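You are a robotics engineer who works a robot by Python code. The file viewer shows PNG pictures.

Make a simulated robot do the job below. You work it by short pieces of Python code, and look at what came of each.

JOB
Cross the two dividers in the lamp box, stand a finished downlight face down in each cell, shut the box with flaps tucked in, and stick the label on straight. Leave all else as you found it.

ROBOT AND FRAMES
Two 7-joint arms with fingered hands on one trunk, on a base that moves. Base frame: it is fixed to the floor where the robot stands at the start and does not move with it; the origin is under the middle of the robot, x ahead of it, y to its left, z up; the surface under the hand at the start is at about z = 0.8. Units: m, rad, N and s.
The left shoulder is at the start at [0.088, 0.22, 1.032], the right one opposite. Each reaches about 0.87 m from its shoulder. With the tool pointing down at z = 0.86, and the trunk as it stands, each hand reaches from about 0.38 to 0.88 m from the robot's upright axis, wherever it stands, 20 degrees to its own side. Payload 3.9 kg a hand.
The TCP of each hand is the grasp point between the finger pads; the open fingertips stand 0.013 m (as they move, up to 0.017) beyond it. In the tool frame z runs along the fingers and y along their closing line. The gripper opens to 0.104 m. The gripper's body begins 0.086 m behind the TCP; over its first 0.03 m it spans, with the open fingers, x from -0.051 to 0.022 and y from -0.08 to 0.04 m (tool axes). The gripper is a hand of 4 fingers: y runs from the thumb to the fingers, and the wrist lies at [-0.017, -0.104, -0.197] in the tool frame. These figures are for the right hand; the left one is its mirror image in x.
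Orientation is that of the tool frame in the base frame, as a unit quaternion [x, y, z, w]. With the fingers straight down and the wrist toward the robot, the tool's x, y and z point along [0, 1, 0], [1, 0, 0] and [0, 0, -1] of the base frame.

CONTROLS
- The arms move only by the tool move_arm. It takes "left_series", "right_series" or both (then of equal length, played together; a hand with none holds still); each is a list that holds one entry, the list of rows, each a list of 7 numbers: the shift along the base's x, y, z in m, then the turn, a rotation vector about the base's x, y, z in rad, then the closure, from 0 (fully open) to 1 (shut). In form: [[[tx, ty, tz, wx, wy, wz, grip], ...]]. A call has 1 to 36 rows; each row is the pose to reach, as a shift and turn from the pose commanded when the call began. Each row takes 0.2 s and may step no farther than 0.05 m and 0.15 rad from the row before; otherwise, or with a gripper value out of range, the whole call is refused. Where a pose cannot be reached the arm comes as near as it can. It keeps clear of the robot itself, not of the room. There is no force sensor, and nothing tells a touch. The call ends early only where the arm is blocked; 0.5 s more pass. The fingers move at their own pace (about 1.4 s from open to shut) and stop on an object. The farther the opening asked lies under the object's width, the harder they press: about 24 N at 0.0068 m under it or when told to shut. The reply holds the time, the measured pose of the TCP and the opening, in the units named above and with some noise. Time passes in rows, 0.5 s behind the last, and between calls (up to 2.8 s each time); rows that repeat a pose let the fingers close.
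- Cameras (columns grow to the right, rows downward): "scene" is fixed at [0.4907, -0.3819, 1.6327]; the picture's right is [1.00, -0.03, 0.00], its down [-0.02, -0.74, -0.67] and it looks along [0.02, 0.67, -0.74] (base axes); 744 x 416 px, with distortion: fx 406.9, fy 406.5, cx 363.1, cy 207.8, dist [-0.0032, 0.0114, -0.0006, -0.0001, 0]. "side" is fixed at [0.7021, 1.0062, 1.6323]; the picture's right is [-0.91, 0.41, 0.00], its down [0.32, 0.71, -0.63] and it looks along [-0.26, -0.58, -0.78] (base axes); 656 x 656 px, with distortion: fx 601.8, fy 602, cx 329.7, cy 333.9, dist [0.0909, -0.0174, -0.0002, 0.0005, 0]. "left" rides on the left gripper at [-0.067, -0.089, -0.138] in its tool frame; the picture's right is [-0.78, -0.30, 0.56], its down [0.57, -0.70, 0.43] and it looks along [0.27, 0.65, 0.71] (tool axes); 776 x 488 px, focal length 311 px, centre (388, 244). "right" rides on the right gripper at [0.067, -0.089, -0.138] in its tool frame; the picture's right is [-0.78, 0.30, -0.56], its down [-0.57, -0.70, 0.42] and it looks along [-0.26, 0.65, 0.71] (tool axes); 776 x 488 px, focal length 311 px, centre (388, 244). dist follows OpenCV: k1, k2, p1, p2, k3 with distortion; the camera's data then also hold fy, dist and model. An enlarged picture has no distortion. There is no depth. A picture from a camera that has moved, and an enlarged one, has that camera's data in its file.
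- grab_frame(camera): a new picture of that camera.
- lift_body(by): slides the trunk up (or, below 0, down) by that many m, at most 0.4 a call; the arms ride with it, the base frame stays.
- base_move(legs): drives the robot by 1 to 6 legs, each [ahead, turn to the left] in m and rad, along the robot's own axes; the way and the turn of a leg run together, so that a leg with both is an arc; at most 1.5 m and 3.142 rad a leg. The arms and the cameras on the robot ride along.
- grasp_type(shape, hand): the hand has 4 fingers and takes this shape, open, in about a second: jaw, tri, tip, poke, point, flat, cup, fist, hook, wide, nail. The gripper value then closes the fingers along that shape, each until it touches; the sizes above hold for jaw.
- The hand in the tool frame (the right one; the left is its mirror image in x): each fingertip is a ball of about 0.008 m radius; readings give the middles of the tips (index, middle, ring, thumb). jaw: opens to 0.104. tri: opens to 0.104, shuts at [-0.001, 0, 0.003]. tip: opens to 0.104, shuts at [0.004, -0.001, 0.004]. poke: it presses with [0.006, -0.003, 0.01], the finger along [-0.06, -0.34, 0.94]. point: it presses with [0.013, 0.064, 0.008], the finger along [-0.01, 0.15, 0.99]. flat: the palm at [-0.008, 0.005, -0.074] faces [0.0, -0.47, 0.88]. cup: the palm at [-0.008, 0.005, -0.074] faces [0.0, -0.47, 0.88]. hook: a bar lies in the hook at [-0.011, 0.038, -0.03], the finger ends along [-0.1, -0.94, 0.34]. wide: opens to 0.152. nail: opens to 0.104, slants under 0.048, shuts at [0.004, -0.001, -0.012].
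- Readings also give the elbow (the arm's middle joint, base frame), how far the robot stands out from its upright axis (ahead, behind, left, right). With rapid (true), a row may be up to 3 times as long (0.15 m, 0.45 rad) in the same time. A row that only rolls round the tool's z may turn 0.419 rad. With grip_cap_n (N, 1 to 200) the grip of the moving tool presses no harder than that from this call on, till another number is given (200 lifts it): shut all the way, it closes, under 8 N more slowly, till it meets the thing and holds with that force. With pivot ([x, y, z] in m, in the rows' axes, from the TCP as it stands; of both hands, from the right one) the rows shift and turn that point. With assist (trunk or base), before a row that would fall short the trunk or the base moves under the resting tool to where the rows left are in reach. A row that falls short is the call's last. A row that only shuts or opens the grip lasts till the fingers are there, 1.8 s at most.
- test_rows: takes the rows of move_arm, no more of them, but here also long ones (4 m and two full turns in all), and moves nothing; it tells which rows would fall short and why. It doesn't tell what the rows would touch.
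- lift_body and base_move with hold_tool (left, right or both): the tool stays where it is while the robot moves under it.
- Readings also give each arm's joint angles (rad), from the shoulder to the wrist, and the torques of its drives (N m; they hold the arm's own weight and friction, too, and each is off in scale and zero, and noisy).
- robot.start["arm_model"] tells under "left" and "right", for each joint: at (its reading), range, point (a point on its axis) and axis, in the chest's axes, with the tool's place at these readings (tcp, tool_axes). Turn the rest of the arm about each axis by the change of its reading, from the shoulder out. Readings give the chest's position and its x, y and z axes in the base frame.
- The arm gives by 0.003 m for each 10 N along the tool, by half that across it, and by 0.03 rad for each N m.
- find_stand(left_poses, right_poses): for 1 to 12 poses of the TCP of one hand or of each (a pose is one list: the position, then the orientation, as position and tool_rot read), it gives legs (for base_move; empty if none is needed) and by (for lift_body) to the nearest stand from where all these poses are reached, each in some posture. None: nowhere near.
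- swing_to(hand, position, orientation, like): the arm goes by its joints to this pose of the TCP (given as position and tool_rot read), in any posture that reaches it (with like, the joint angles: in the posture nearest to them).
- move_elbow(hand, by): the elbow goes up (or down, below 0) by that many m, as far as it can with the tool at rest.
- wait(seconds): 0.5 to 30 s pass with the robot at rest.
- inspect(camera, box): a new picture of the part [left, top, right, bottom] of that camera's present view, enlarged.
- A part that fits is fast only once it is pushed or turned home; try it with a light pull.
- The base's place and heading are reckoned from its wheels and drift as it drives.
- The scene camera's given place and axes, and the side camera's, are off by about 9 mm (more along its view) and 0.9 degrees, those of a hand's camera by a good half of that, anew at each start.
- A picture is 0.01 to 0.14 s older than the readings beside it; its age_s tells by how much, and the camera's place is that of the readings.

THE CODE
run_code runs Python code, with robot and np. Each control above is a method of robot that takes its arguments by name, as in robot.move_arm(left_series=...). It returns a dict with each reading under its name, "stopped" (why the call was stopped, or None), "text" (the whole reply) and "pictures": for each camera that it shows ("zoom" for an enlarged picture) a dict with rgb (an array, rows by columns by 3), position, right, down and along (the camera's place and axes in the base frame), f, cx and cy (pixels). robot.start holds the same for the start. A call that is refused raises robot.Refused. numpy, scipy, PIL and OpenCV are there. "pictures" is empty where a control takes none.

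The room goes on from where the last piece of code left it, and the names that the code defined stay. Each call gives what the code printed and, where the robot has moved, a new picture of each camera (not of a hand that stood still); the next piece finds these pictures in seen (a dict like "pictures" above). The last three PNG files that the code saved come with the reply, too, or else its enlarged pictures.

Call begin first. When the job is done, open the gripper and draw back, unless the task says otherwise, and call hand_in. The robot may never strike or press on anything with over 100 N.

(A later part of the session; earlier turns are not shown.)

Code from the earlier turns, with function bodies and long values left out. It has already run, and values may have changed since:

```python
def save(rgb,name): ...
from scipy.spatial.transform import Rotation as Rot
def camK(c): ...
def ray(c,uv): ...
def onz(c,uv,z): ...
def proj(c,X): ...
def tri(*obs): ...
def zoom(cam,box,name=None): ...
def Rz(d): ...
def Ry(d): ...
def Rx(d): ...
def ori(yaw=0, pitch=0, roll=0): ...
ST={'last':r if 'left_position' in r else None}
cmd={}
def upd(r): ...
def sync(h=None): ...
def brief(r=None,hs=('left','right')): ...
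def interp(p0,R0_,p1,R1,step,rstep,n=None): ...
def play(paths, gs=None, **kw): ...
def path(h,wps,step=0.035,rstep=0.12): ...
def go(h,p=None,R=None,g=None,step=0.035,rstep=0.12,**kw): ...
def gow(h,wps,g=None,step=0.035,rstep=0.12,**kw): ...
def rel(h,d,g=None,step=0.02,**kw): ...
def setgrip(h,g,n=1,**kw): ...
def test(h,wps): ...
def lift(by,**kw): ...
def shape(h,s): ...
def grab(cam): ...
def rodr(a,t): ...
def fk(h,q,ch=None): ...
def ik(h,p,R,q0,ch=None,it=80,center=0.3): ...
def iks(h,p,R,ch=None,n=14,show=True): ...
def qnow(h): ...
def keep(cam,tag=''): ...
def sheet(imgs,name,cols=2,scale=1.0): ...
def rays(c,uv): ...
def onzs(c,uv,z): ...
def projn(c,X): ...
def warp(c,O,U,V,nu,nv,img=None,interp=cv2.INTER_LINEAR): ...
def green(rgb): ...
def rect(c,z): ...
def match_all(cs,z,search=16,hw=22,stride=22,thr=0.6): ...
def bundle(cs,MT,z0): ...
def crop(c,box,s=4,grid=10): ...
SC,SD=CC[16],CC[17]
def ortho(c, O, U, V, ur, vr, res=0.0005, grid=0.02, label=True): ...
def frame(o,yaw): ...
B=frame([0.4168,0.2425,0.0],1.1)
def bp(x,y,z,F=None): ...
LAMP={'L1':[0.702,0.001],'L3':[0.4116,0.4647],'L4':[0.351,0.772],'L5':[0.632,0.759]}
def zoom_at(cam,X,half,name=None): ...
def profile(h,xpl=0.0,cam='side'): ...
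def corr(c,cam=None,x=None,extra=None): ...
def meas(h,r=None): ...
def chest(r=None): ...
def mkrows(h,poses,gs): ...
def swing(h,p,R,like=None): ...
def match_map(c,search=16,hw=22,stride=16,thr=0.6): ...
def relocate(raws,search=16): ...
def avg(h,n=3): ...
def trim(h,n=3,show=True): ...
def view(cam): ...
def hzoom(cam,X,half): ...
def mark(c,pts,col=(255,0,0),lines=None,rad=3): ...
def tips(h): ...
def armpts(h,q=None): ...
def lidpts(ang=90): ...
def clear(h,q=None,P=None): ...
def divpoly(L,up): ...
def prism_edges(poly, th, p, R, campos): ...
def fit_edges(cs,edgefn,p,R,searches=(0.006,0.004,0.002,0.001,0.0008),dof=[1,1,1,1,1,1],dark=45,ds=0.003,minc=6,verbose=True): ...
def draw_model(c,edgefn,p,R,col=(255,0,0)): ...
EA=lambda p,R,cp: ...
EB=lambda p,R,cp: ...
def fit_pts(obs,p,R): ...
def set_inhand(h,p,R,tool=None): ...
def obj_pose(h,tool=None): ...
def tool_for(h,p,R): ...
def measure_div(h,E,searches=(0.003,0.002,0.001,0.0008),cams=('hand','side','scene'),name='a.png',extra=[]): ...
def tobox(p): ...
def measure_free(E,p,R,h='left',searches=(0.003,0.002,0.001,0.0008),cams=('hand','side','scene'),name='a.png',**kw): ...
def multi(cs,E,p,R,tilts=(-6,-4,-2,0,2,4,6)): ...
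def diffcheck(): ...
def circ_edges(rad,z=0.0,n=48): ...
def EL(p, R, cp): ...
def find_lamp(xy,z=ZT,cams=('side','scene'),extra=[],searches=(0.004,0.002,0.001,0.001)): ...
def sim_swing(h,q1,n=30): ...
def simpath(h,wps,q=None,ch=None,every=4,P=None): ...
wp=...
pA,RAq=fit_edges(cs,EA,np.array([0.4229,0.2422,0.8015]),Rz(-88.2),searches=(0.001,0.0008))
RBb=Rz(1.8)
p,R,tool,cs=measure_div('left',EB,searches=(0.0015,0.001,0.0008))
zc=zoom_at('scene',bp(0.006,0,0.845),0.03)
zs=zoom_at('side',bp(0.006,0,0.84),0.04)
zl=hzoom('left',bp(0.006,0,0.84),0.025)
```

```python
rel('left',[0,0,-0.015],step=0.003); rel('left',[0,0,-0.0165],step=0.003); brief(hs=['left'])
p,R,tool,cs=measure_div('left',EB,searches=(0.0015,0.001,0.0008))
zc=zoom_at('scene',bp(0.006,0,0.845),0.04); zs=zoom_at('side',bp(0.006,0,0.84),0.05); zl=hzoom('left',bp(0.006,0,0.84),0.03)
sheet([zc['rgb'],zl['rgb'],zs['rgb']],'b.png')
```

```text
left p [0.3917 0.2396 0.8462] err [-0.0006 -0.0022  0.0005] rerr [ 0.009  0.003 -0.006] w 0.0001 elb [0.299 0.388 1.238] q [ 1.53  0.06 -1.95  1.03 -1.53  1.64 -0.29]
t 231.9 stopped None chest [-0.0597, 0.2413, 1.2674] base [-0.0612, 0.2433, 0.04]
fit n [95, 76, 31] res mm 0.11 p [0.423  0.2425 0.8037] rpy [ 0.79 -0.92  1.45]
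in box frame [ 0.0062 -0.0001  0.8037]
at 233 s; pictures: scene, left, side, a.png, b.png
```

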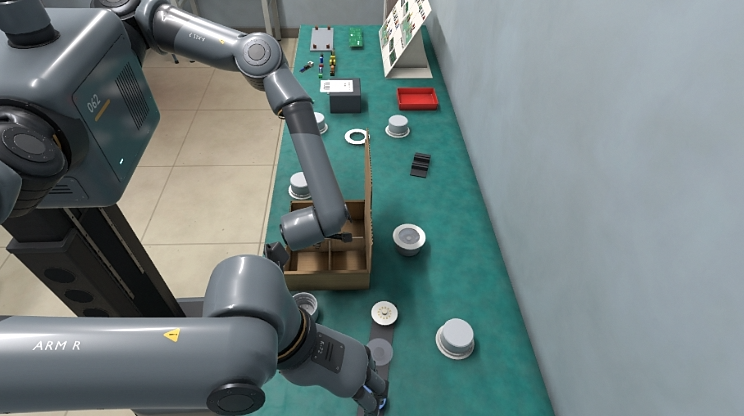

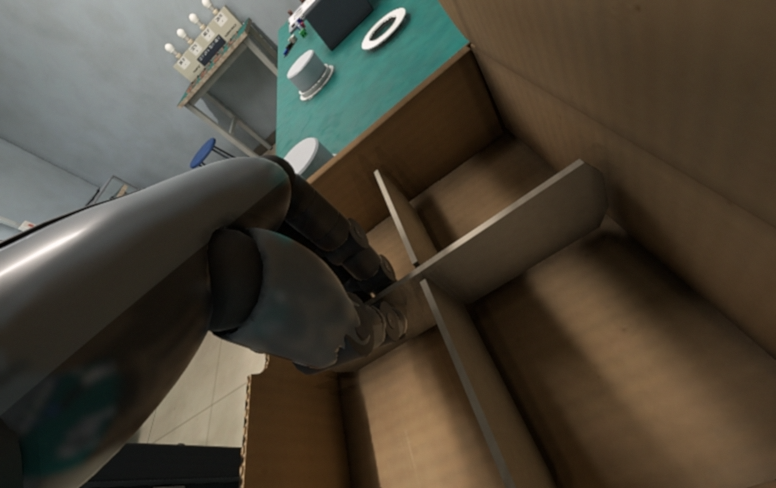

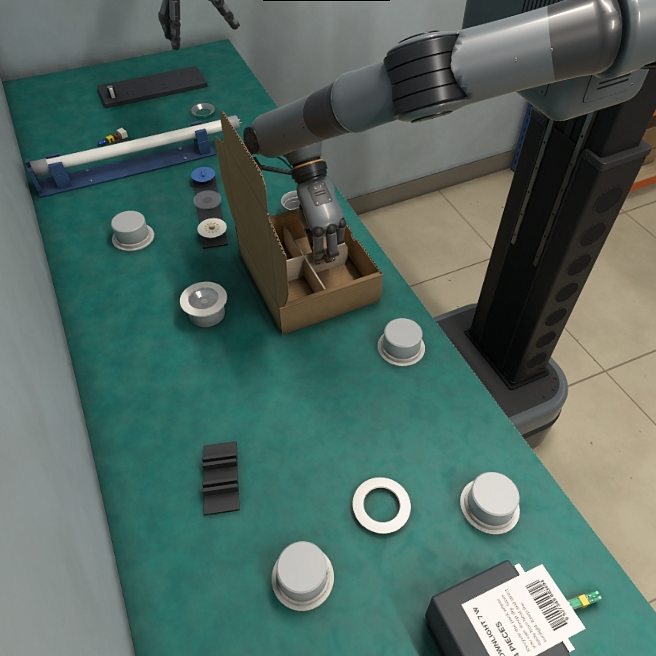

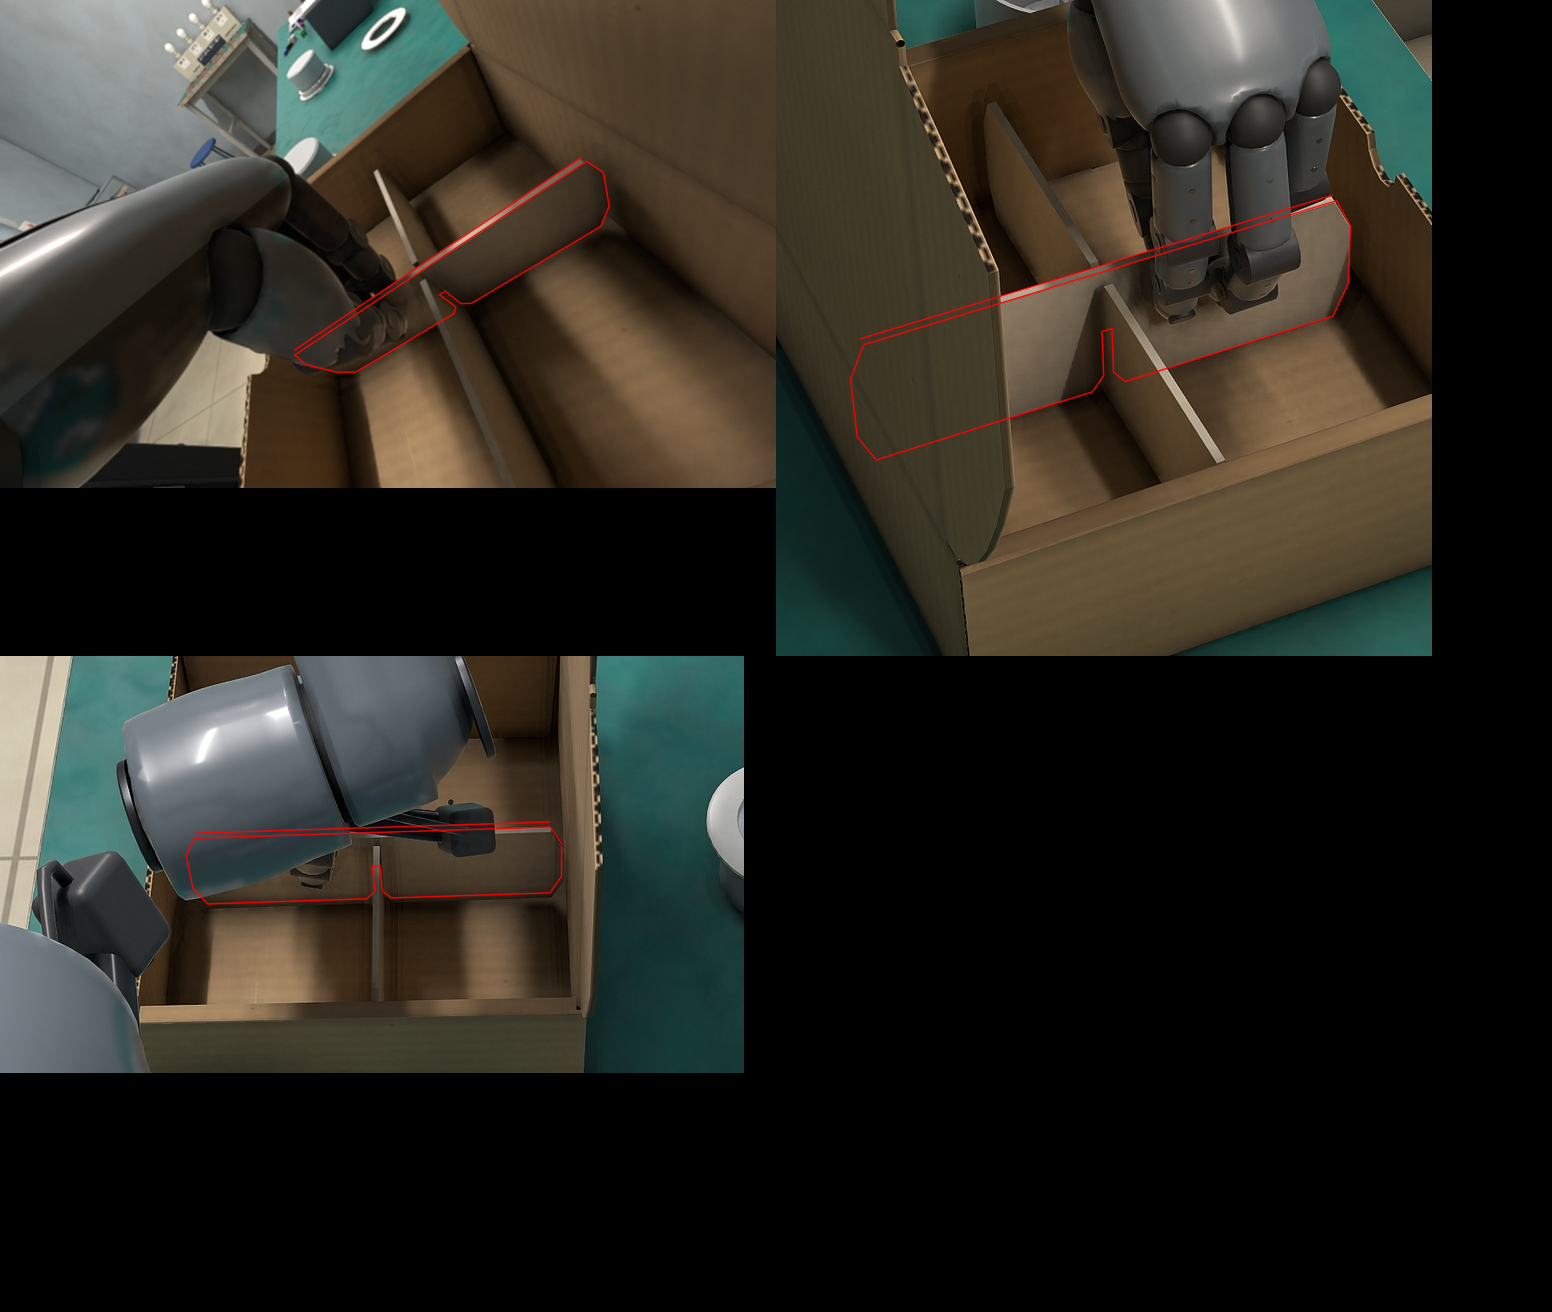

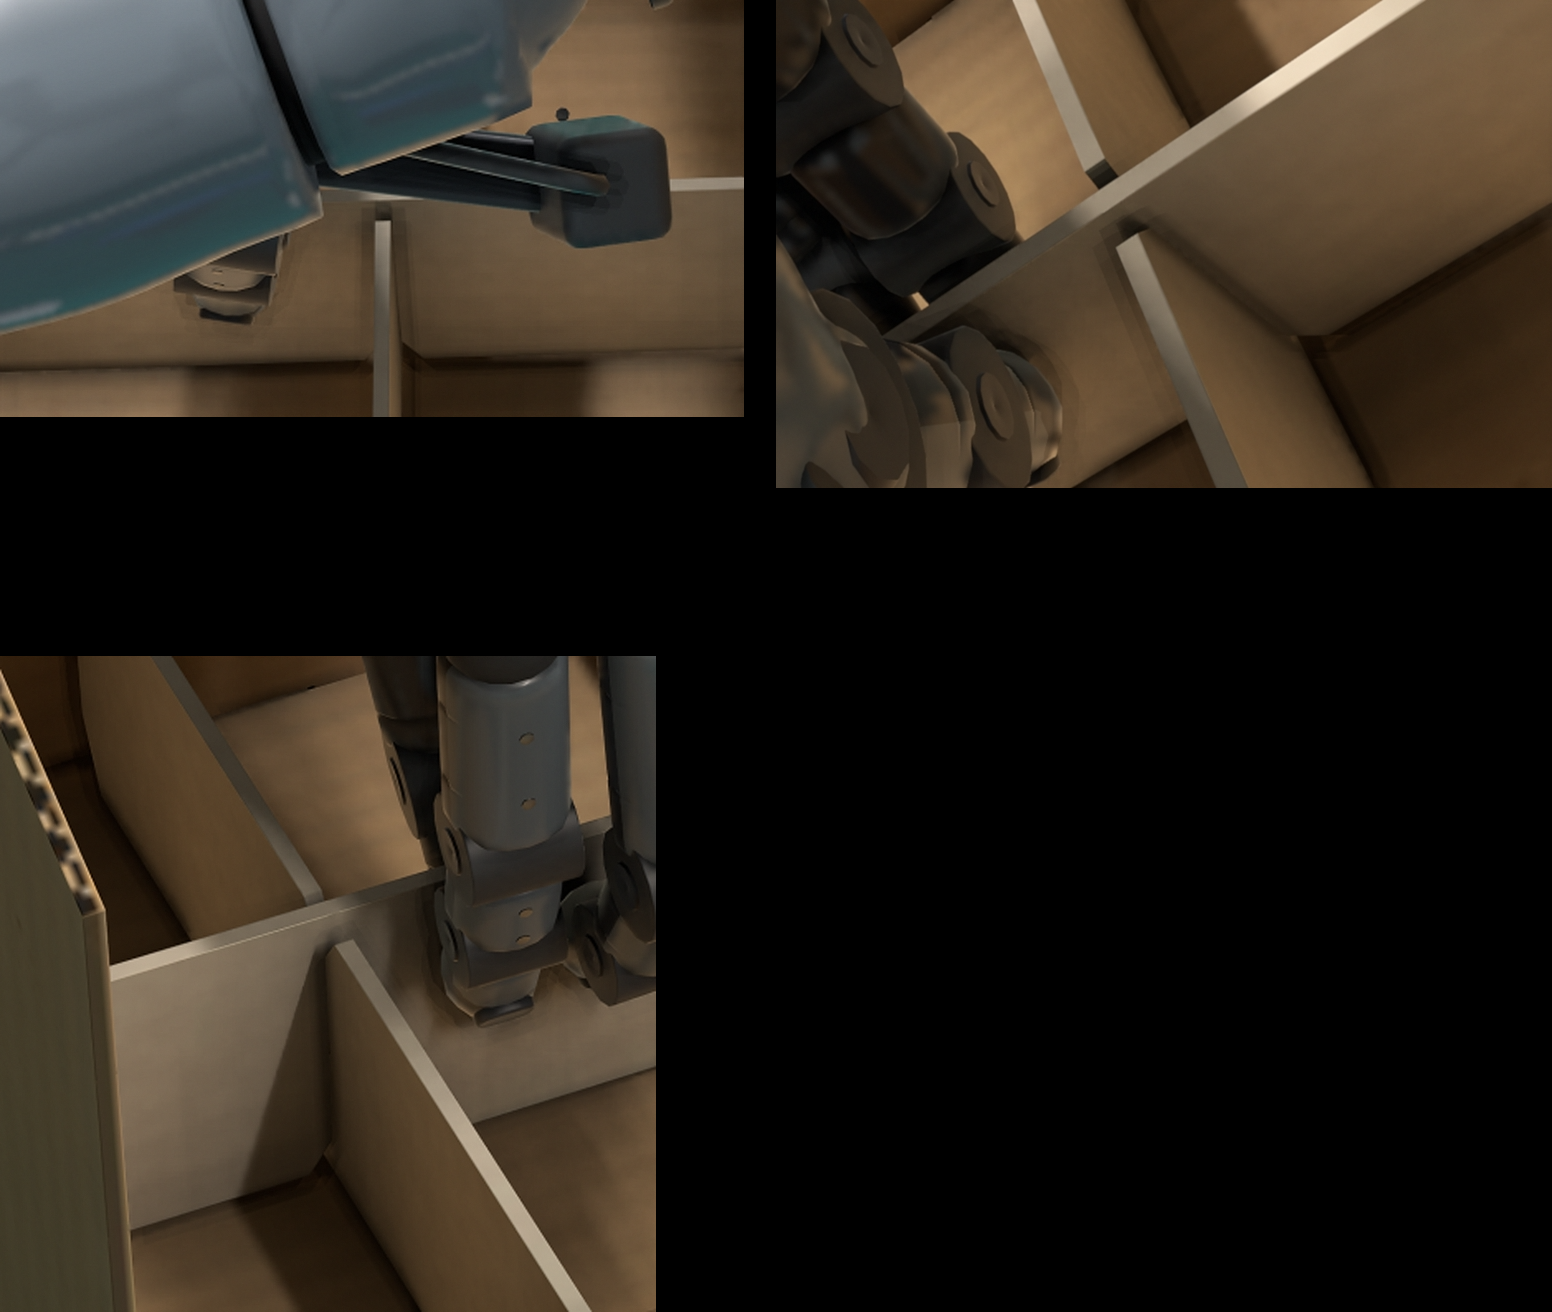

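```python
rel('left',-B['ex']*0.0038,step=0.001); rel('left',[0,0,-0.002],step=0.001)
play({'left':[cmd['left']]*5},{'left':[0.96,0.92,0.88,0.84,0.8]})
rel('left',[0,0,0.04],step=0.01); rel('left',[-0.01,0,0.06]); 
go('left',[0.36,0.46,0.99],ori(58,0))
cs=[zoom_at('side',bp(0,0,0.83),0.13),zoom_at('scene',bp(0,0,0.83),0.12)]
pA,RAq=fit_edges(cs,EA,bp(0.0025,0,0.8015),Rz(-88.4),searches=(0.0012,0.0008)); print(tobox(pA))
pB,RBq=fit_edges(cs,EB,bp(0.0025,0,0.8015),Rz(1.5),searches=(0.0012,0.0008)); print(tobox(pB))
sheet([c['rgb'] for c in cs]+[ortho(c,bp(0,0,0.8535),-B['ey'],B['ex'],(-0.12,0.12),(-0.11,0.11),res=0.00035,grid=0.01) for c in cs],'a.png')
```

```text
fit n [128, 176] res mm 0.04 p [0.4199 0.245  0.8047] rpy [  0.93   0.05 -88.68]
[0.0032 0.0024 0.8047]
fit n [93, 136] res mm 0.06 p [0.4198 0.2399 0.8023] rpy [-3.12  0.01  1.52]
[ 0.0029 -0.0027  0.8023]
at 243 s; pictures: scene, left, side, a.png
```

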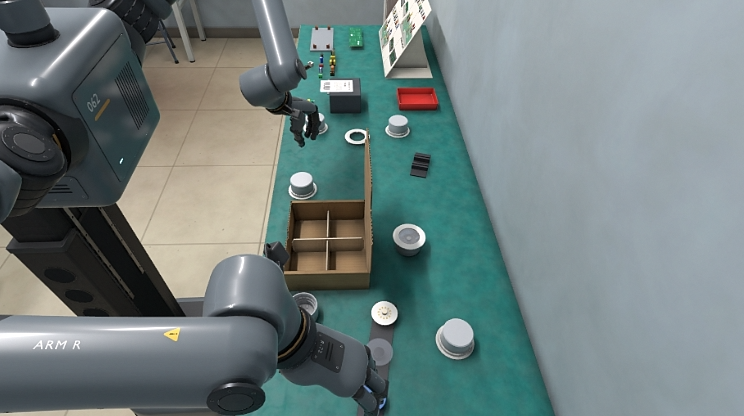

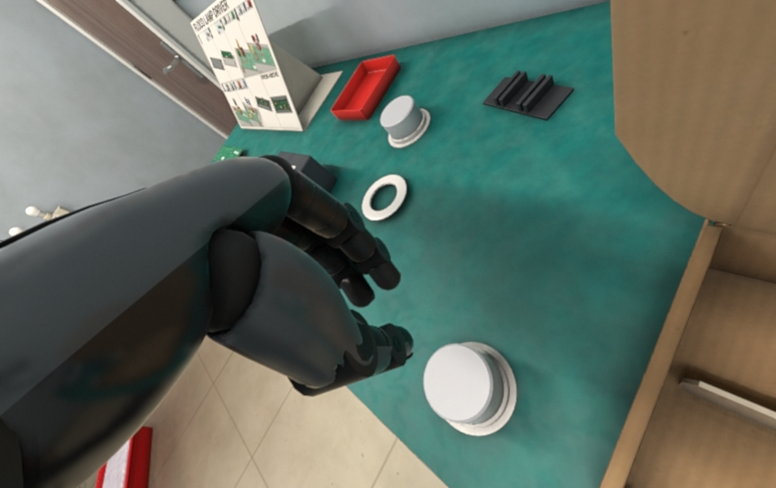

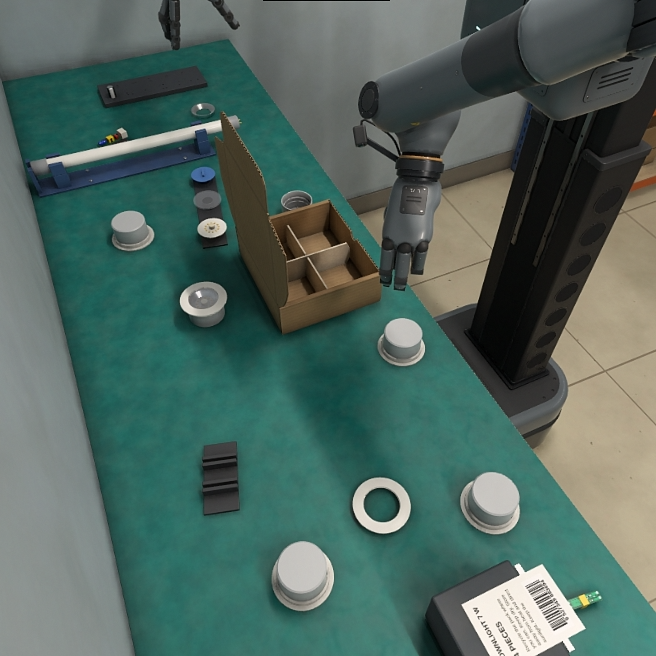

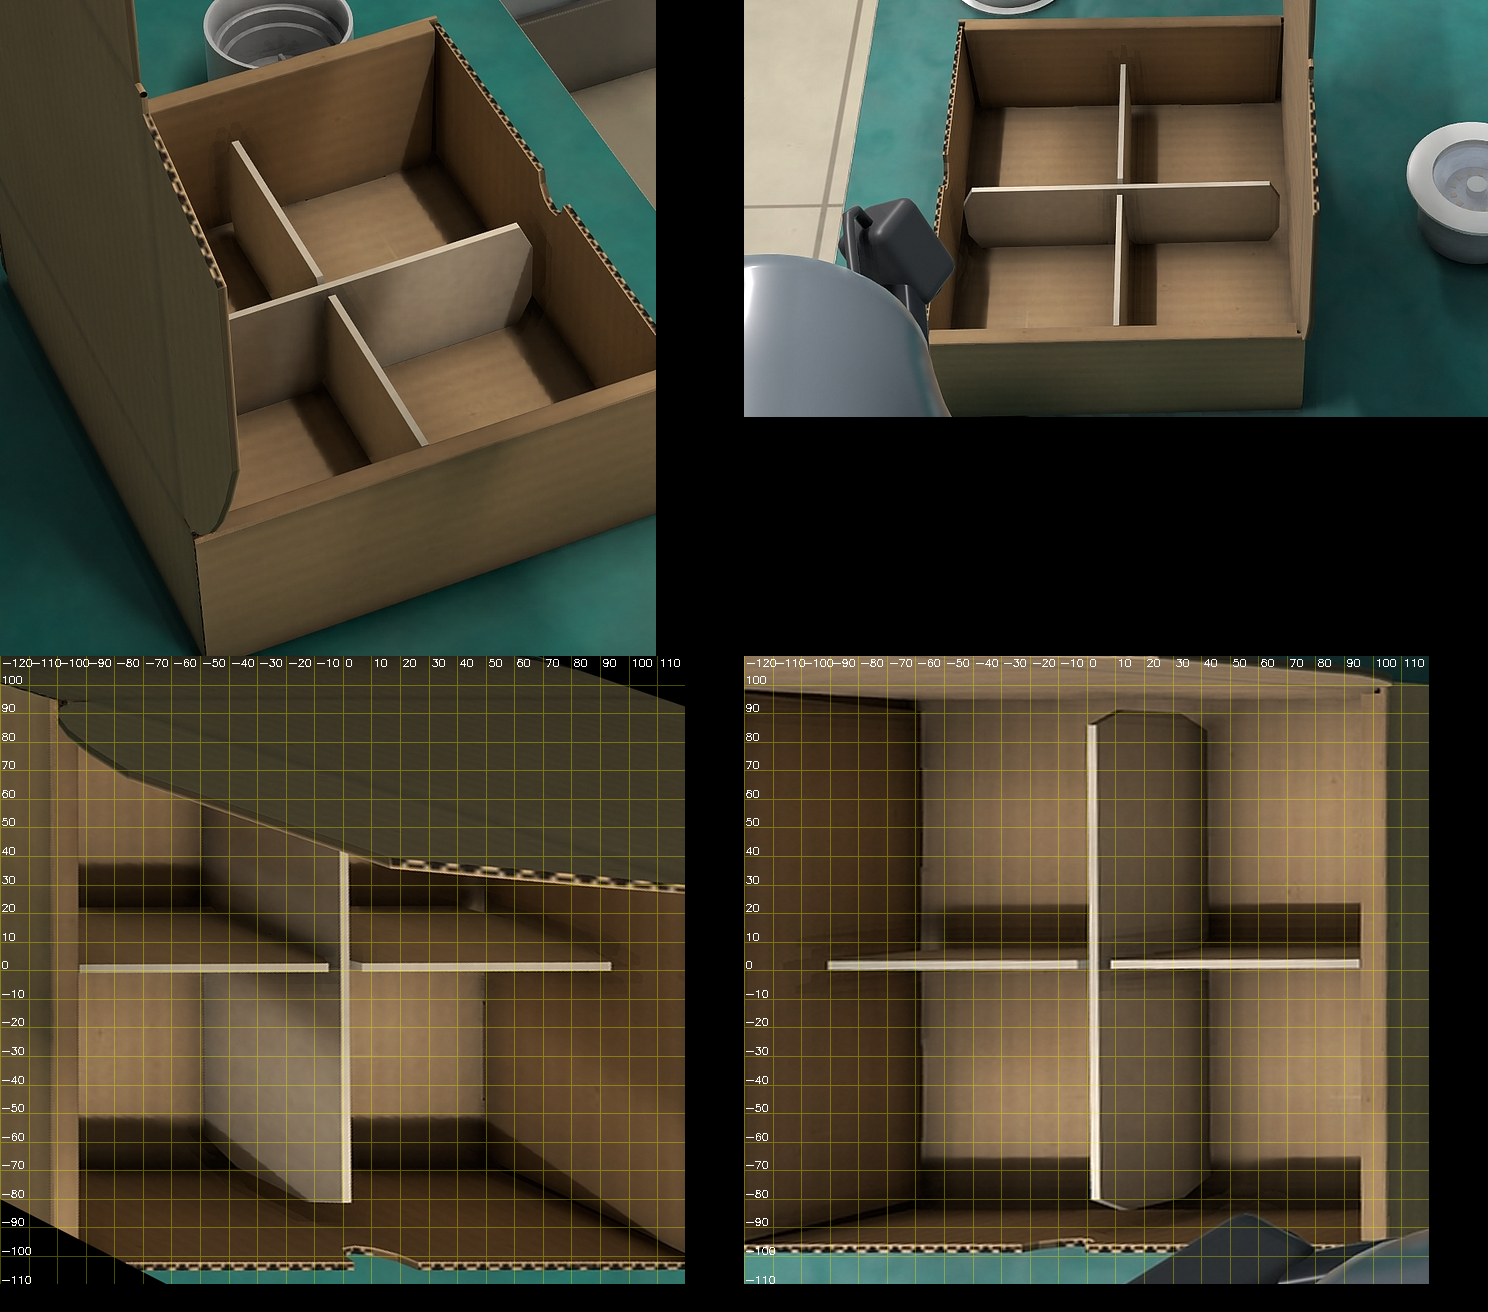

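```python
shape('left','tip'); 
for g in (0.15,0.3,0.38):
    setgrip('left',g); upd(robot.wait(seconds=1)); print(g,ST['last']['left_width'],ST['last']['left_fingertips'])
setgrip('left',0.2)
pl=find_lamp(LAMP['L3'],extra=[view('left')])
def lamp_tool(h,xy,ztop,yaw,shp,depth=0.005):
    R=ori(yaw,0); sx=1 if h=='left' else -1
    off=np.array([-0.0055*sx,0,0]) if shp=='tip' else np.array([0,-0.0008,0])
    return np.array([xy[0],xy[1],ztop-depth])-R.apply(off),R
gp,gR=lamp_tool('left',pl,0.840,58,'tip')
print(test('left',[(gp+[0,0,0.06],gR),(gp,gR)]))
go('left',gp+[0,0,0.05],gR); trim('left'); go('left',gp,step=0.012); trim('left',2); brief(hs=['left'])
cs=[zoom_at('side',pl+[0,0,0.04],0.09),zoom_at('scene',pl+[0,0,0.04],0.09)]
sheet([mark(c,tips('left')) for c in cs],'a.png')
```

```text
0.15 0.0863 [[-0.0107, 0.0513, 0.0039], [0.0119, -0.0032, -0.0453], [0.03, -0.0077, -0.054], [0.0002, -0.0527, 0.0029]]
0.3 0.0719 [[-0.0112, 0.043, 0.0035], [0.0119, -0.0032, -0.0453], [0.03, -0.0077, -0.054], [0.0008, -0.0465, 0.0035]]
0.38 0.0651 [[-0.0109, 0.0389, 0.0036], [0.0119, -0.0032, -0.0453], [0.03, -0.0077, -0.054], [0.0005, -0.0409, 0.0031]]
fit n [32, 52, 66] res mm 0.53 p [0.3332 0.4681 0.7989] rpy [0. 0. 0.]
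every row is in reach
left fingertips at the last pose, as now bent (base frame): [[0.363, 0.508, 0.831], [0.317, 0.476, 0.881], [0.299, 0.482, 0.889], [0.301, 0.43, 0.832]]
trim left [ 0.6 -0.2 -0.3]
trim left [-0.7  0.7 -1.3]
left p [0.3282 0.4701 0.8358] err [-0.0003 -0.001   0.0008] rerr [-0.006  0.002  0.004] w 0.0821 elb [0.277 0.6   1.305] q [ 1.56  0.84 -2.17  2.02 -2.23  1.3  -0.4 ]
t 255.9 stopped None chest [-0.0599, 0.2424, 1.2685] base [-0.0612, 0.2433, 0.04]
at 256 s; pictures: scene, left, side, a.png
```

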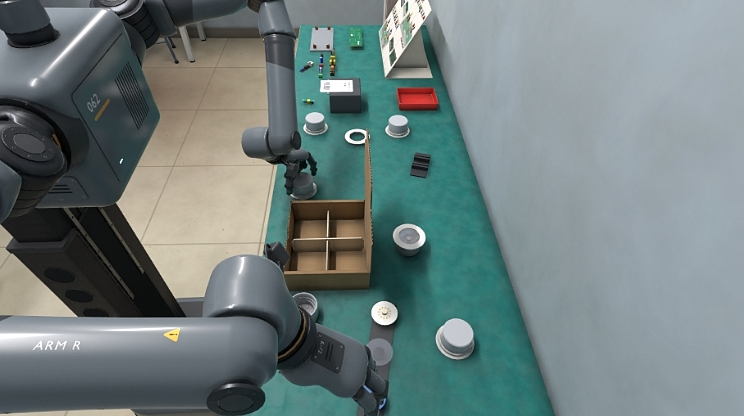

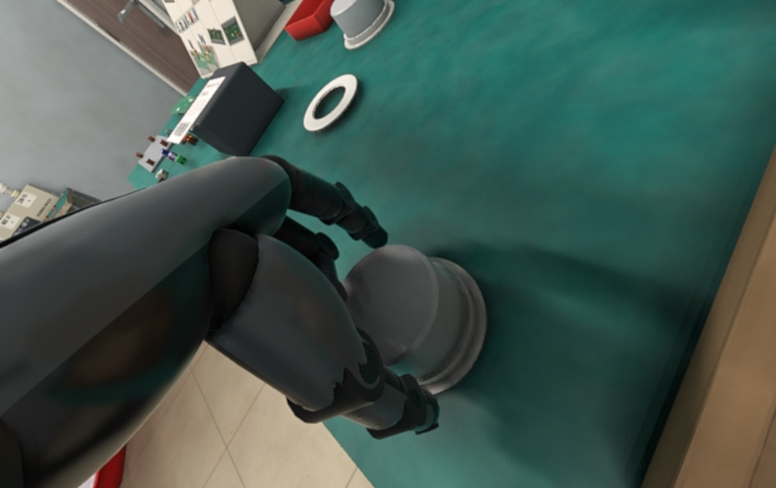

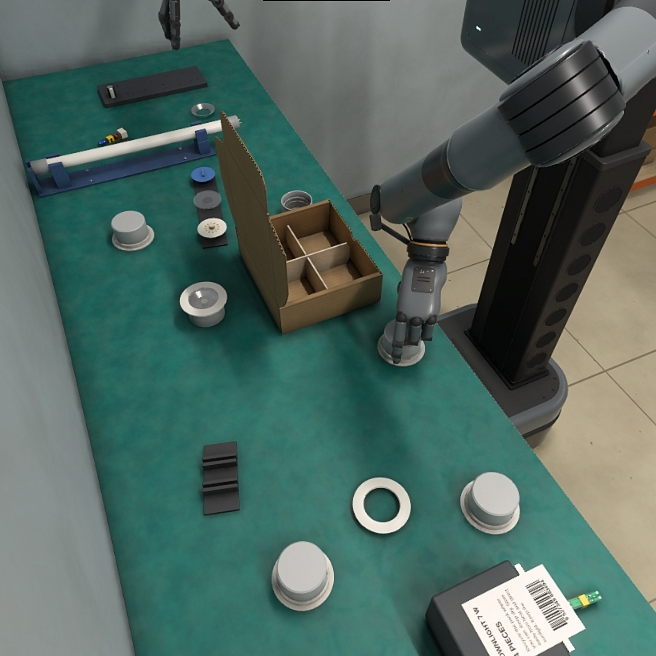

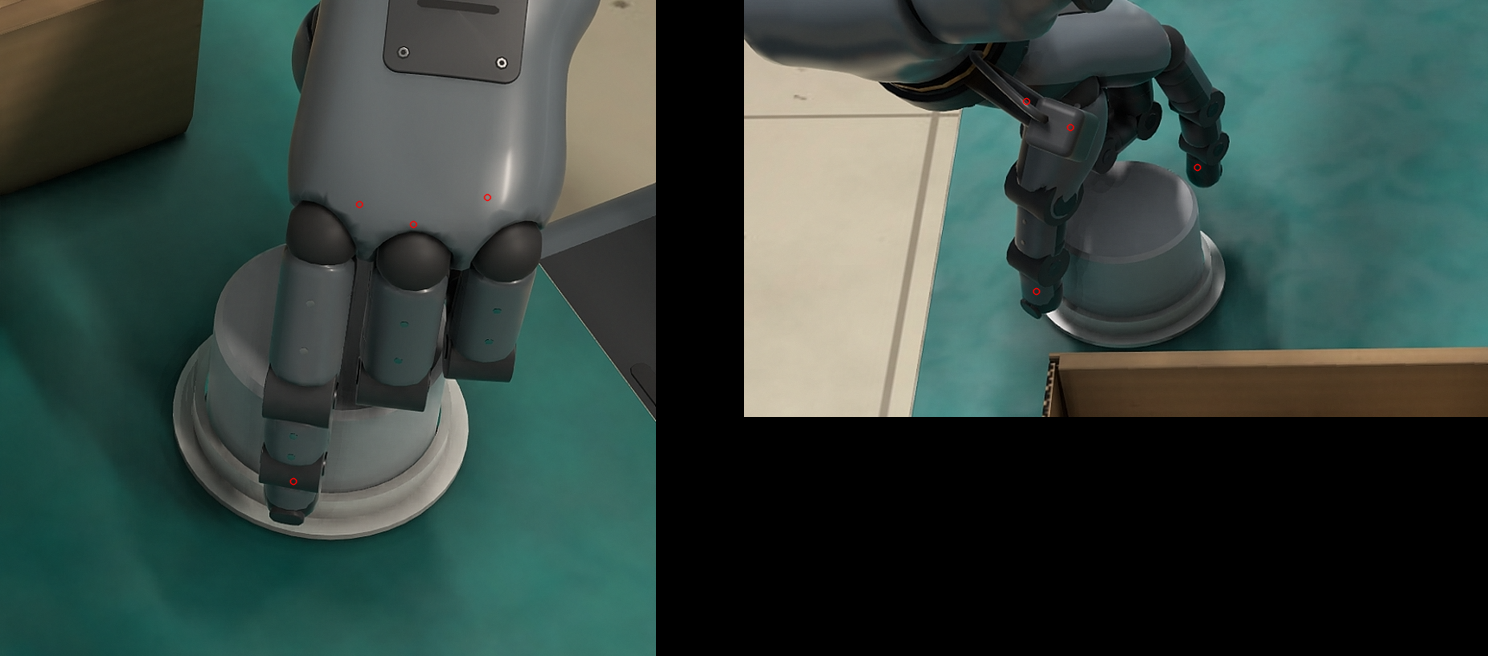

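```python
T=tips('left'); print(T,(T[0]+T[3])/2,pl)
cs.append(view('left'))
p2,_=fit_edges(cs,EL,pl,Rot.identity(),searches=(0.002,0.001,0.001),dof=[1,1,0,0,0,0],dark=0)
sheet([mark(dict(c,rgb=draw_model(c,EL,p2,Rot.identity())),[T[0],T[3],[p2[0],p2[1],T[0][2]]],col=(255,255,0),lines=[[T[0],T[3]]]) for c in cs],'a.png')
```

```text
[[0.3632 0.5046 0.8312]
 [0.3165 0.4739 0.8811]
 [0.2988 0.4796 0.8898]
 [0.3019 0.426  0.8324]] [0.3325 0.4653 0.8318] [0.3332 0.4681 0.7989]
fit n [31, 50, 40] res mm 0.69 p [0.3336 0.4678 0.7989] rpy [0. 0. 0.]
at 256 s; pictures: a.png
```

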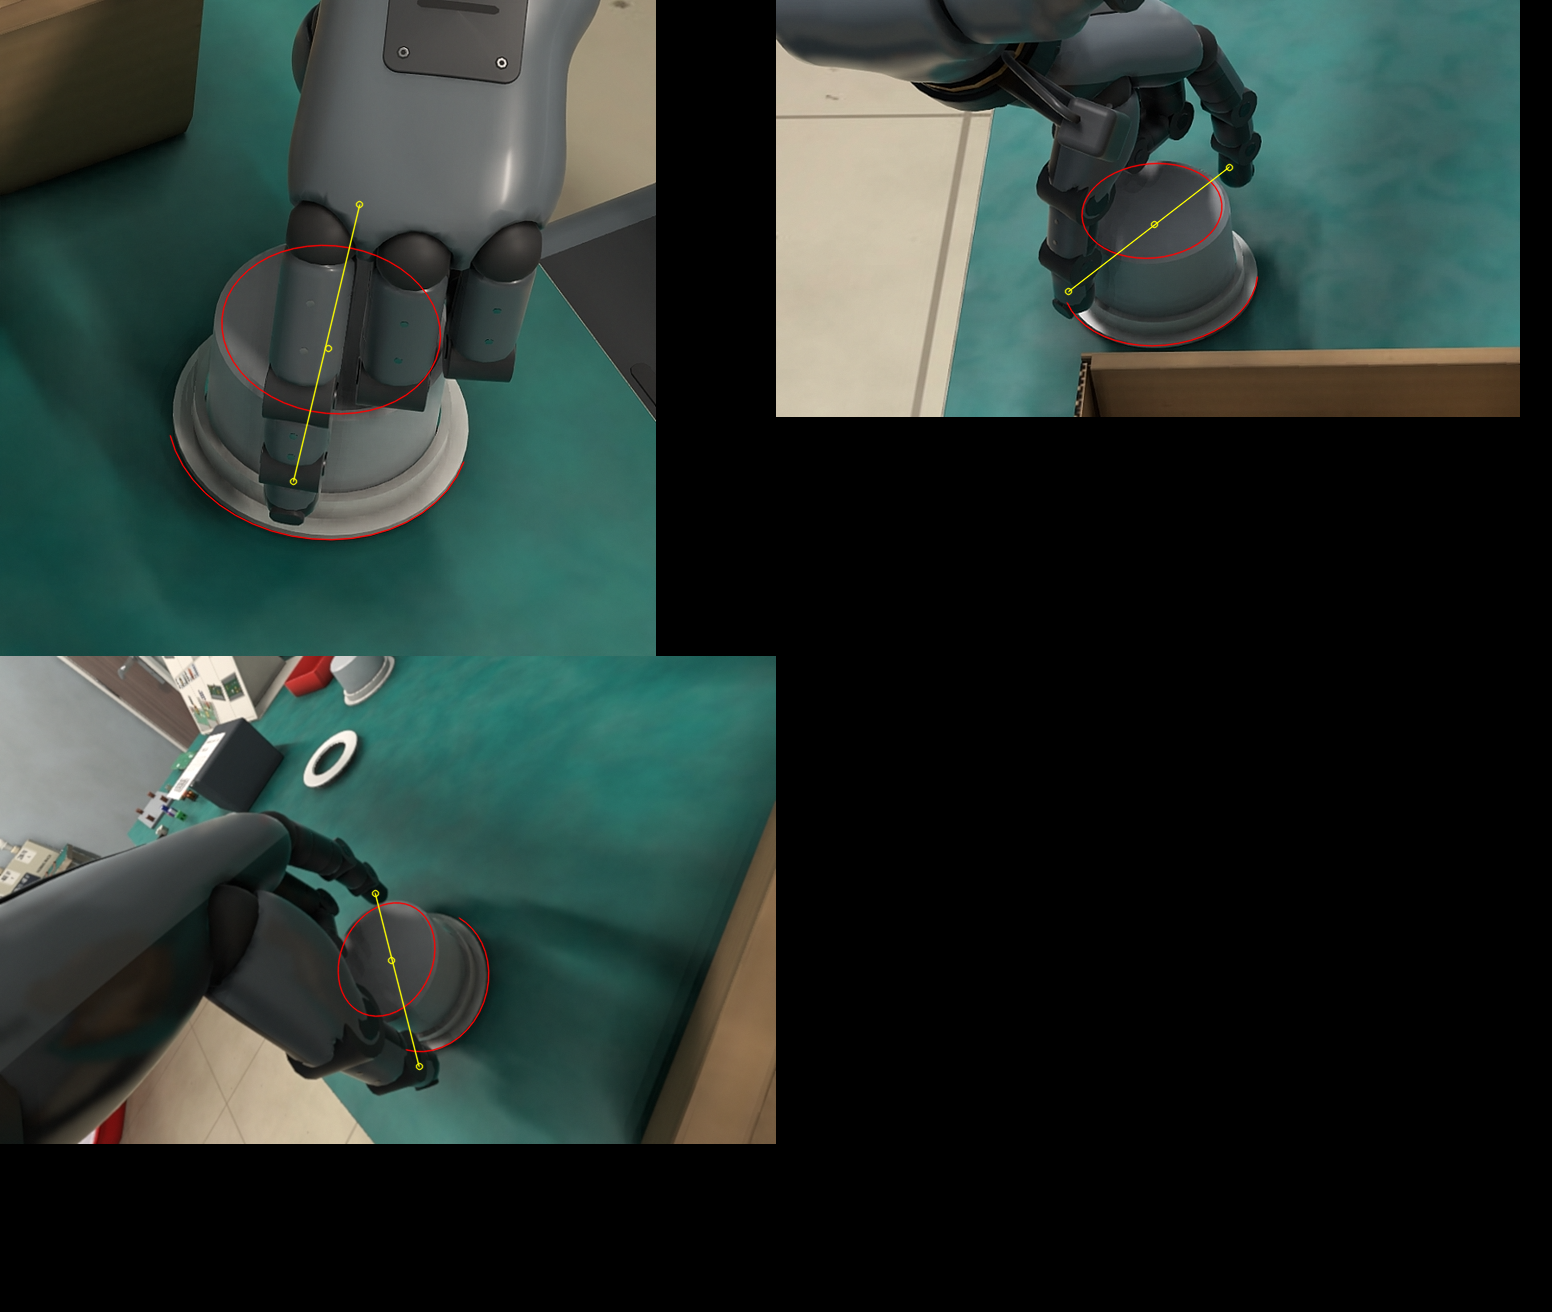

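```python
rel('left',gR.apply([0,0.0012,0])+[0,0,-0.001])
setgrip('left',1.0,n=3,grip_cap_n=12); upd(robot.wait(seconds=1)); print(ST['last']['left_width'],ST['last']['left_fingertips'])
set_inhand('left',p2,Rot.identity(),avg('left',2))
rel('left',[0,0,0.03],step=0.008)
def measure_lamp(h,searches=(0.002,0.0015,0.001,0.001),cams=('hand','side','scene'),name='a.png'):
    tool=avg(h,2); p,R=obj_pose(h,tool); cs=[]
    if 'hand' in cams: cs.append(view(h))
    for c in ('side','scene'):
        if c in cams: cs.append(zoom_at(c,p+R.apply([0,0,0.03]),0.08))
    p,R=fit_edges(cs,EL,p,R,searches=searches,dark=0,verbose=False); sheet([draw_model(c,EL,p,R) for c in cs],name)
    ax=R.apply([0,0,1]); R=Rot.align_vectors([ax],[[0,0,1]])[0]
    print('lamp',p,'box',tobox(p),'axis',ax,'w',ST['last'][h+'_width']); return p,R,tool,cs
p,R,tool,cs=measure_lamp('left'); print(ST['last']['left_fingertips'])
```

```text
0.0593 [[-0.0096, 0.0353, 0.0038], [0.0113, -0.0017, -0.0588], [0.0302, -0.0038, -0.0654], [0.0007, -0.0396, 0.0026]]
lamp [0.3335 0.4686 0.8295] box [-0.0789  0.2276  0.8295] axis [ 0.0322 -0.0117  0.9994] w 0.0591
[[-0.0096, 0.0353, 0.0038], [0.0113, -0.0017, -0.0588], [0.0302, -0.0038, -0.0654], [0.0016, -0.0393, 0.0032]]
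at 263 s; pictures: scene, left, side, a.png
```

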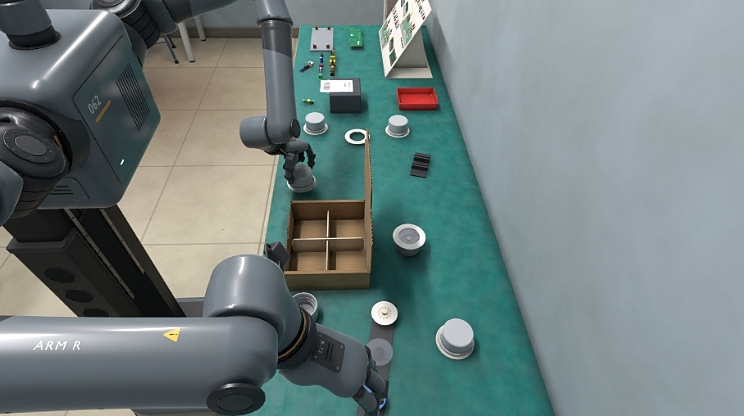

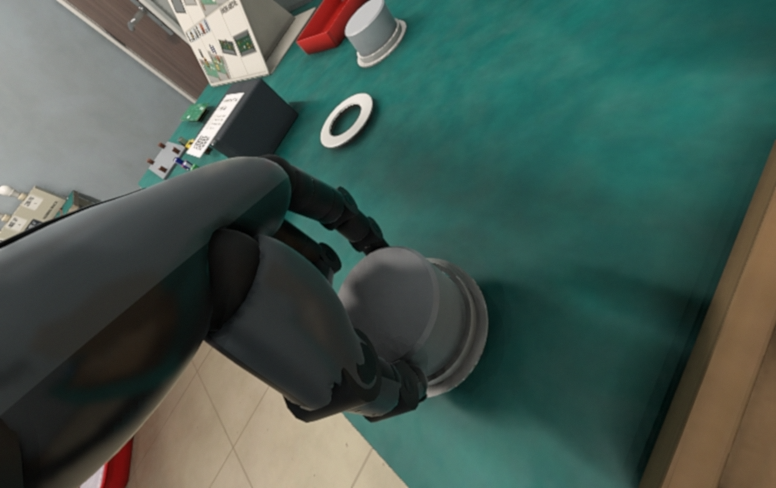

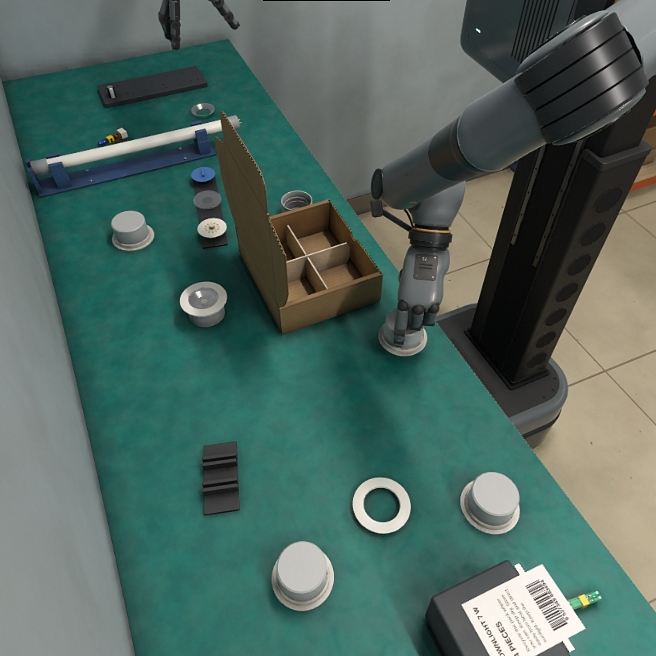

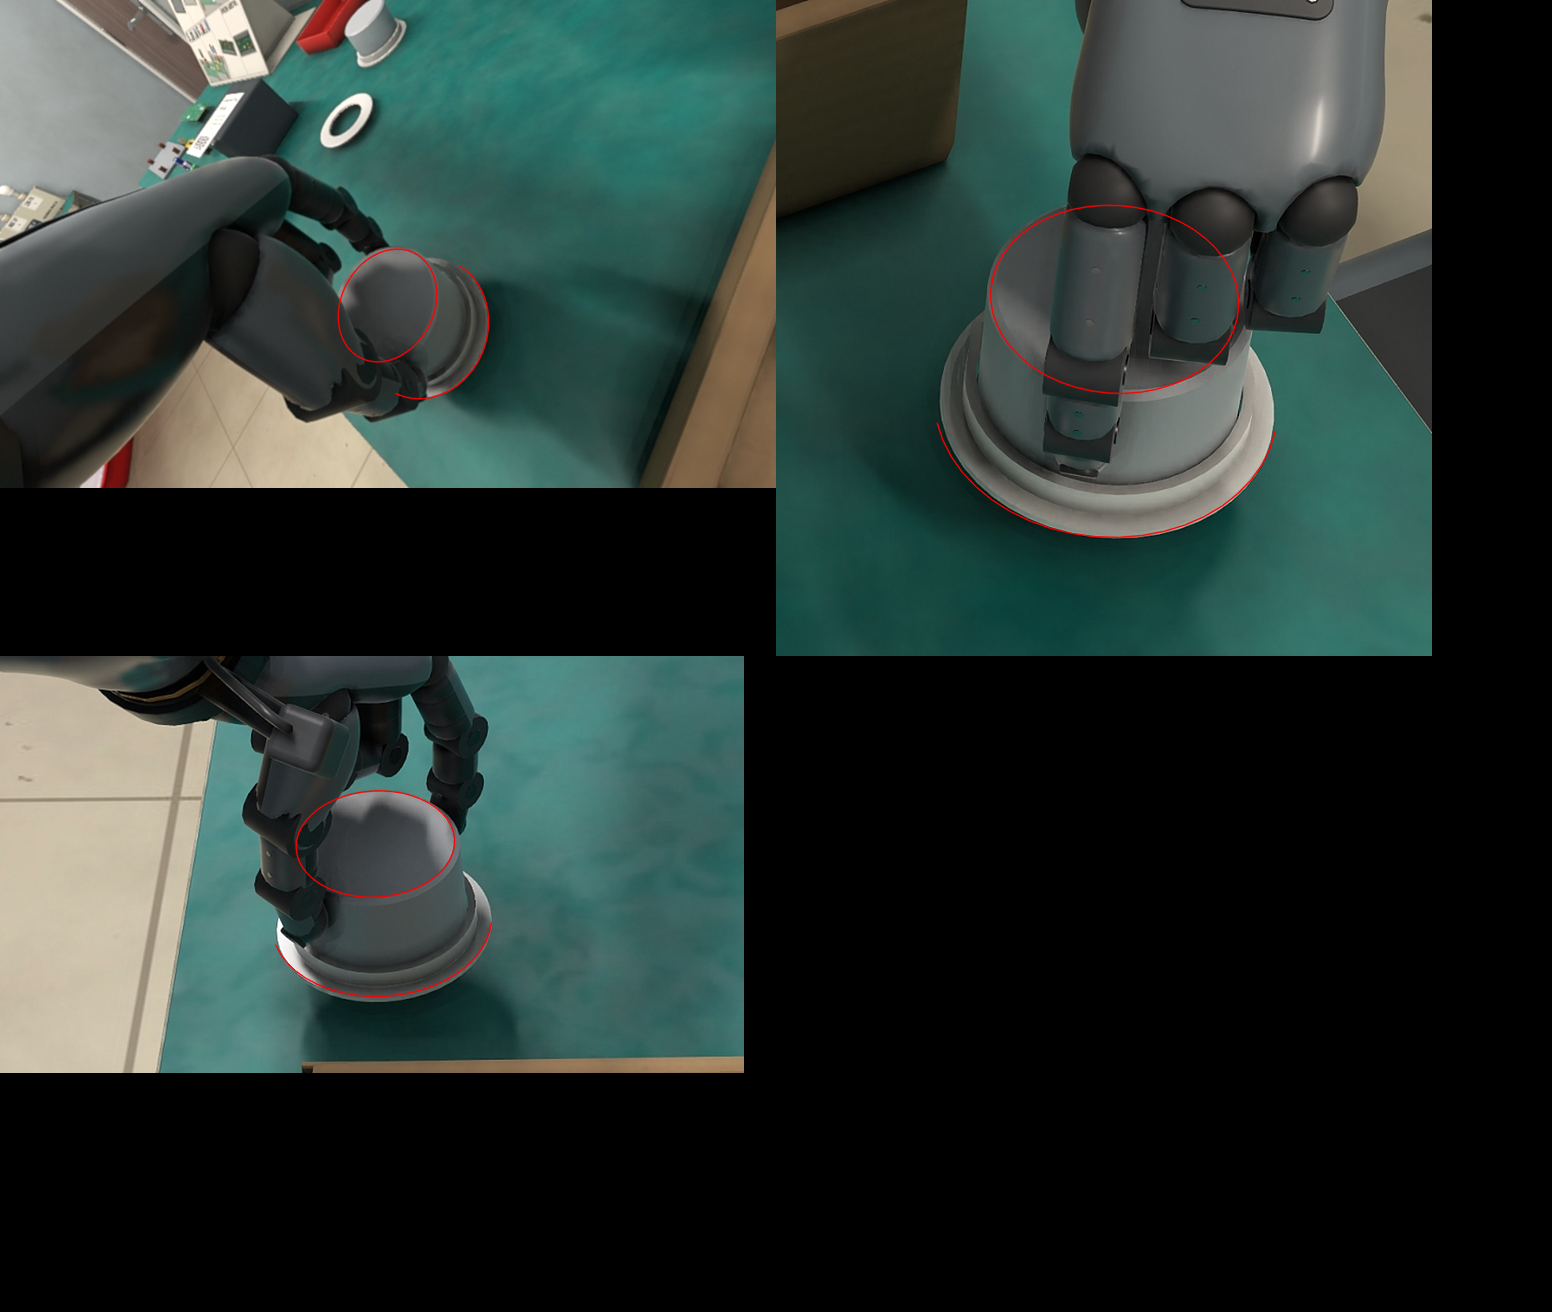

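```python
set_inhand('left',p,R,tool)
wpI=[([0.40,0.52,0.98],ori(58,0)),([0.48,0.66,1.18],ori(58,40)),([0.53,0.74,1.30],ori(58,85))]
print(test('left',wpI)); simpath('left',wpI,every=2)
print(projn(SD,np.array([0.545,0.765,1.30])))
```

```text
left hand would fall short: row 3 (row 3: joint 3, 5 at its end (1 is at the shoulder); short by 0.038 m and 0.192 rad; another posture of the arm reaches the last pose; with assist the robot looks for a place from which the rows are in reach)
left fingertips at the last pose, as now bent (base frame): [[0.541, 0.743, 1.336], [0.489, 0.699, 1.305], [0.469, 0.703, 1.303], [0.528, 0.742, 1.262]]
[0.343 0.482 0.887] e 0.000 mg 0.40 [ 1.68  1.   -2.15  2.11 -2.16  1.32 -0.53] [0.383 0.275 0.144 0.139 0.175 0.137]
[0.372 0.501 0.934] e 0.000 mg 0.39 [ 1.71  1.19 -2.06  2.13 -2.12  1.36 -0.74] [0.428 0.323 0.134 0.129 0.154 0.112]
[0.4  0.52 0.98] e 0.000 mg 0.41 [ 1.72  1.33 -1.95  2.1  -2.06  1.39 -0.95] [0.452 0.363 0.149 0.144 0.146 0.101]
[0.42  0.555 1.03 ] e 0.000 mg 0.38 [ 1.76  1.41 -1.9   2.14 -2.16  1.53 -1.01] [0.462 0.385 0.172 0.167 0.165 0.108]
[0.44 0.59 1.08] e 0.000 mg 0.36 [ 1.82  1.47 -1.87  2.15 -2.27  1.64 -1.09] [0.467 0.406 0.196 0.187 0.187 0.124]
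[0.46  0.625 1.13 ] e 0.000 mg 0.31 [ 1.87  1.52 -1.87  2.15 -2.41  1.7  -1.18] [0.471 0.424 0.22  0.199 0.207 0.145]
[0.48 0.66 1.18] e 0.000 mg 0.28 [ 1.91  1.57 -1.87  2.14 -2.56  1.73 -1.27] [0.472 0.44  0.241 0.211 0.221 0.172]
[0.494 0.683 1.214] e 0.000 mg 0.07 [ 1.92  1.56 -1.92  2.14 -2.79  1.79 -1.27] [0.472 0.436 0.233 0.207 0.217 0.18 ]
[0.501 0.694 1.231] e 0.008 mg 0.00 [ 2.01  1.53 -2.05  2.12 -2.86  1.81 -1.24] [0.473 0.434 0.227 0.206 0.216 0.182]
[0.509 0.706 1.249] e 0.008 mg 0.00 [ 2.22  1.41 -2.35  2.07 -2.86  1.8  -1.11] [0.475 0.428 0.216 0.206 0.216 0.187]
[0.523 0.729 1.283] e 0.029 mg 0.00 [ 2.33  1.2  -2.57  1.96 -2.86  1.84 -0.92] [0.472 0.408 0.2   0.195 0.214 0.196]
[0.53 0.74 1.3 ] e 0.063 mg 0.00 [ 2.32  1.15 -2.57  1.9  -2.86  1.87 -0.87] [0.468 0.399 0.194 0.189 0.208 0.196]
worst clear 0.101 margin 0.0
[391.2509 310.4609]
at 263 s; pictures: scene, side
```

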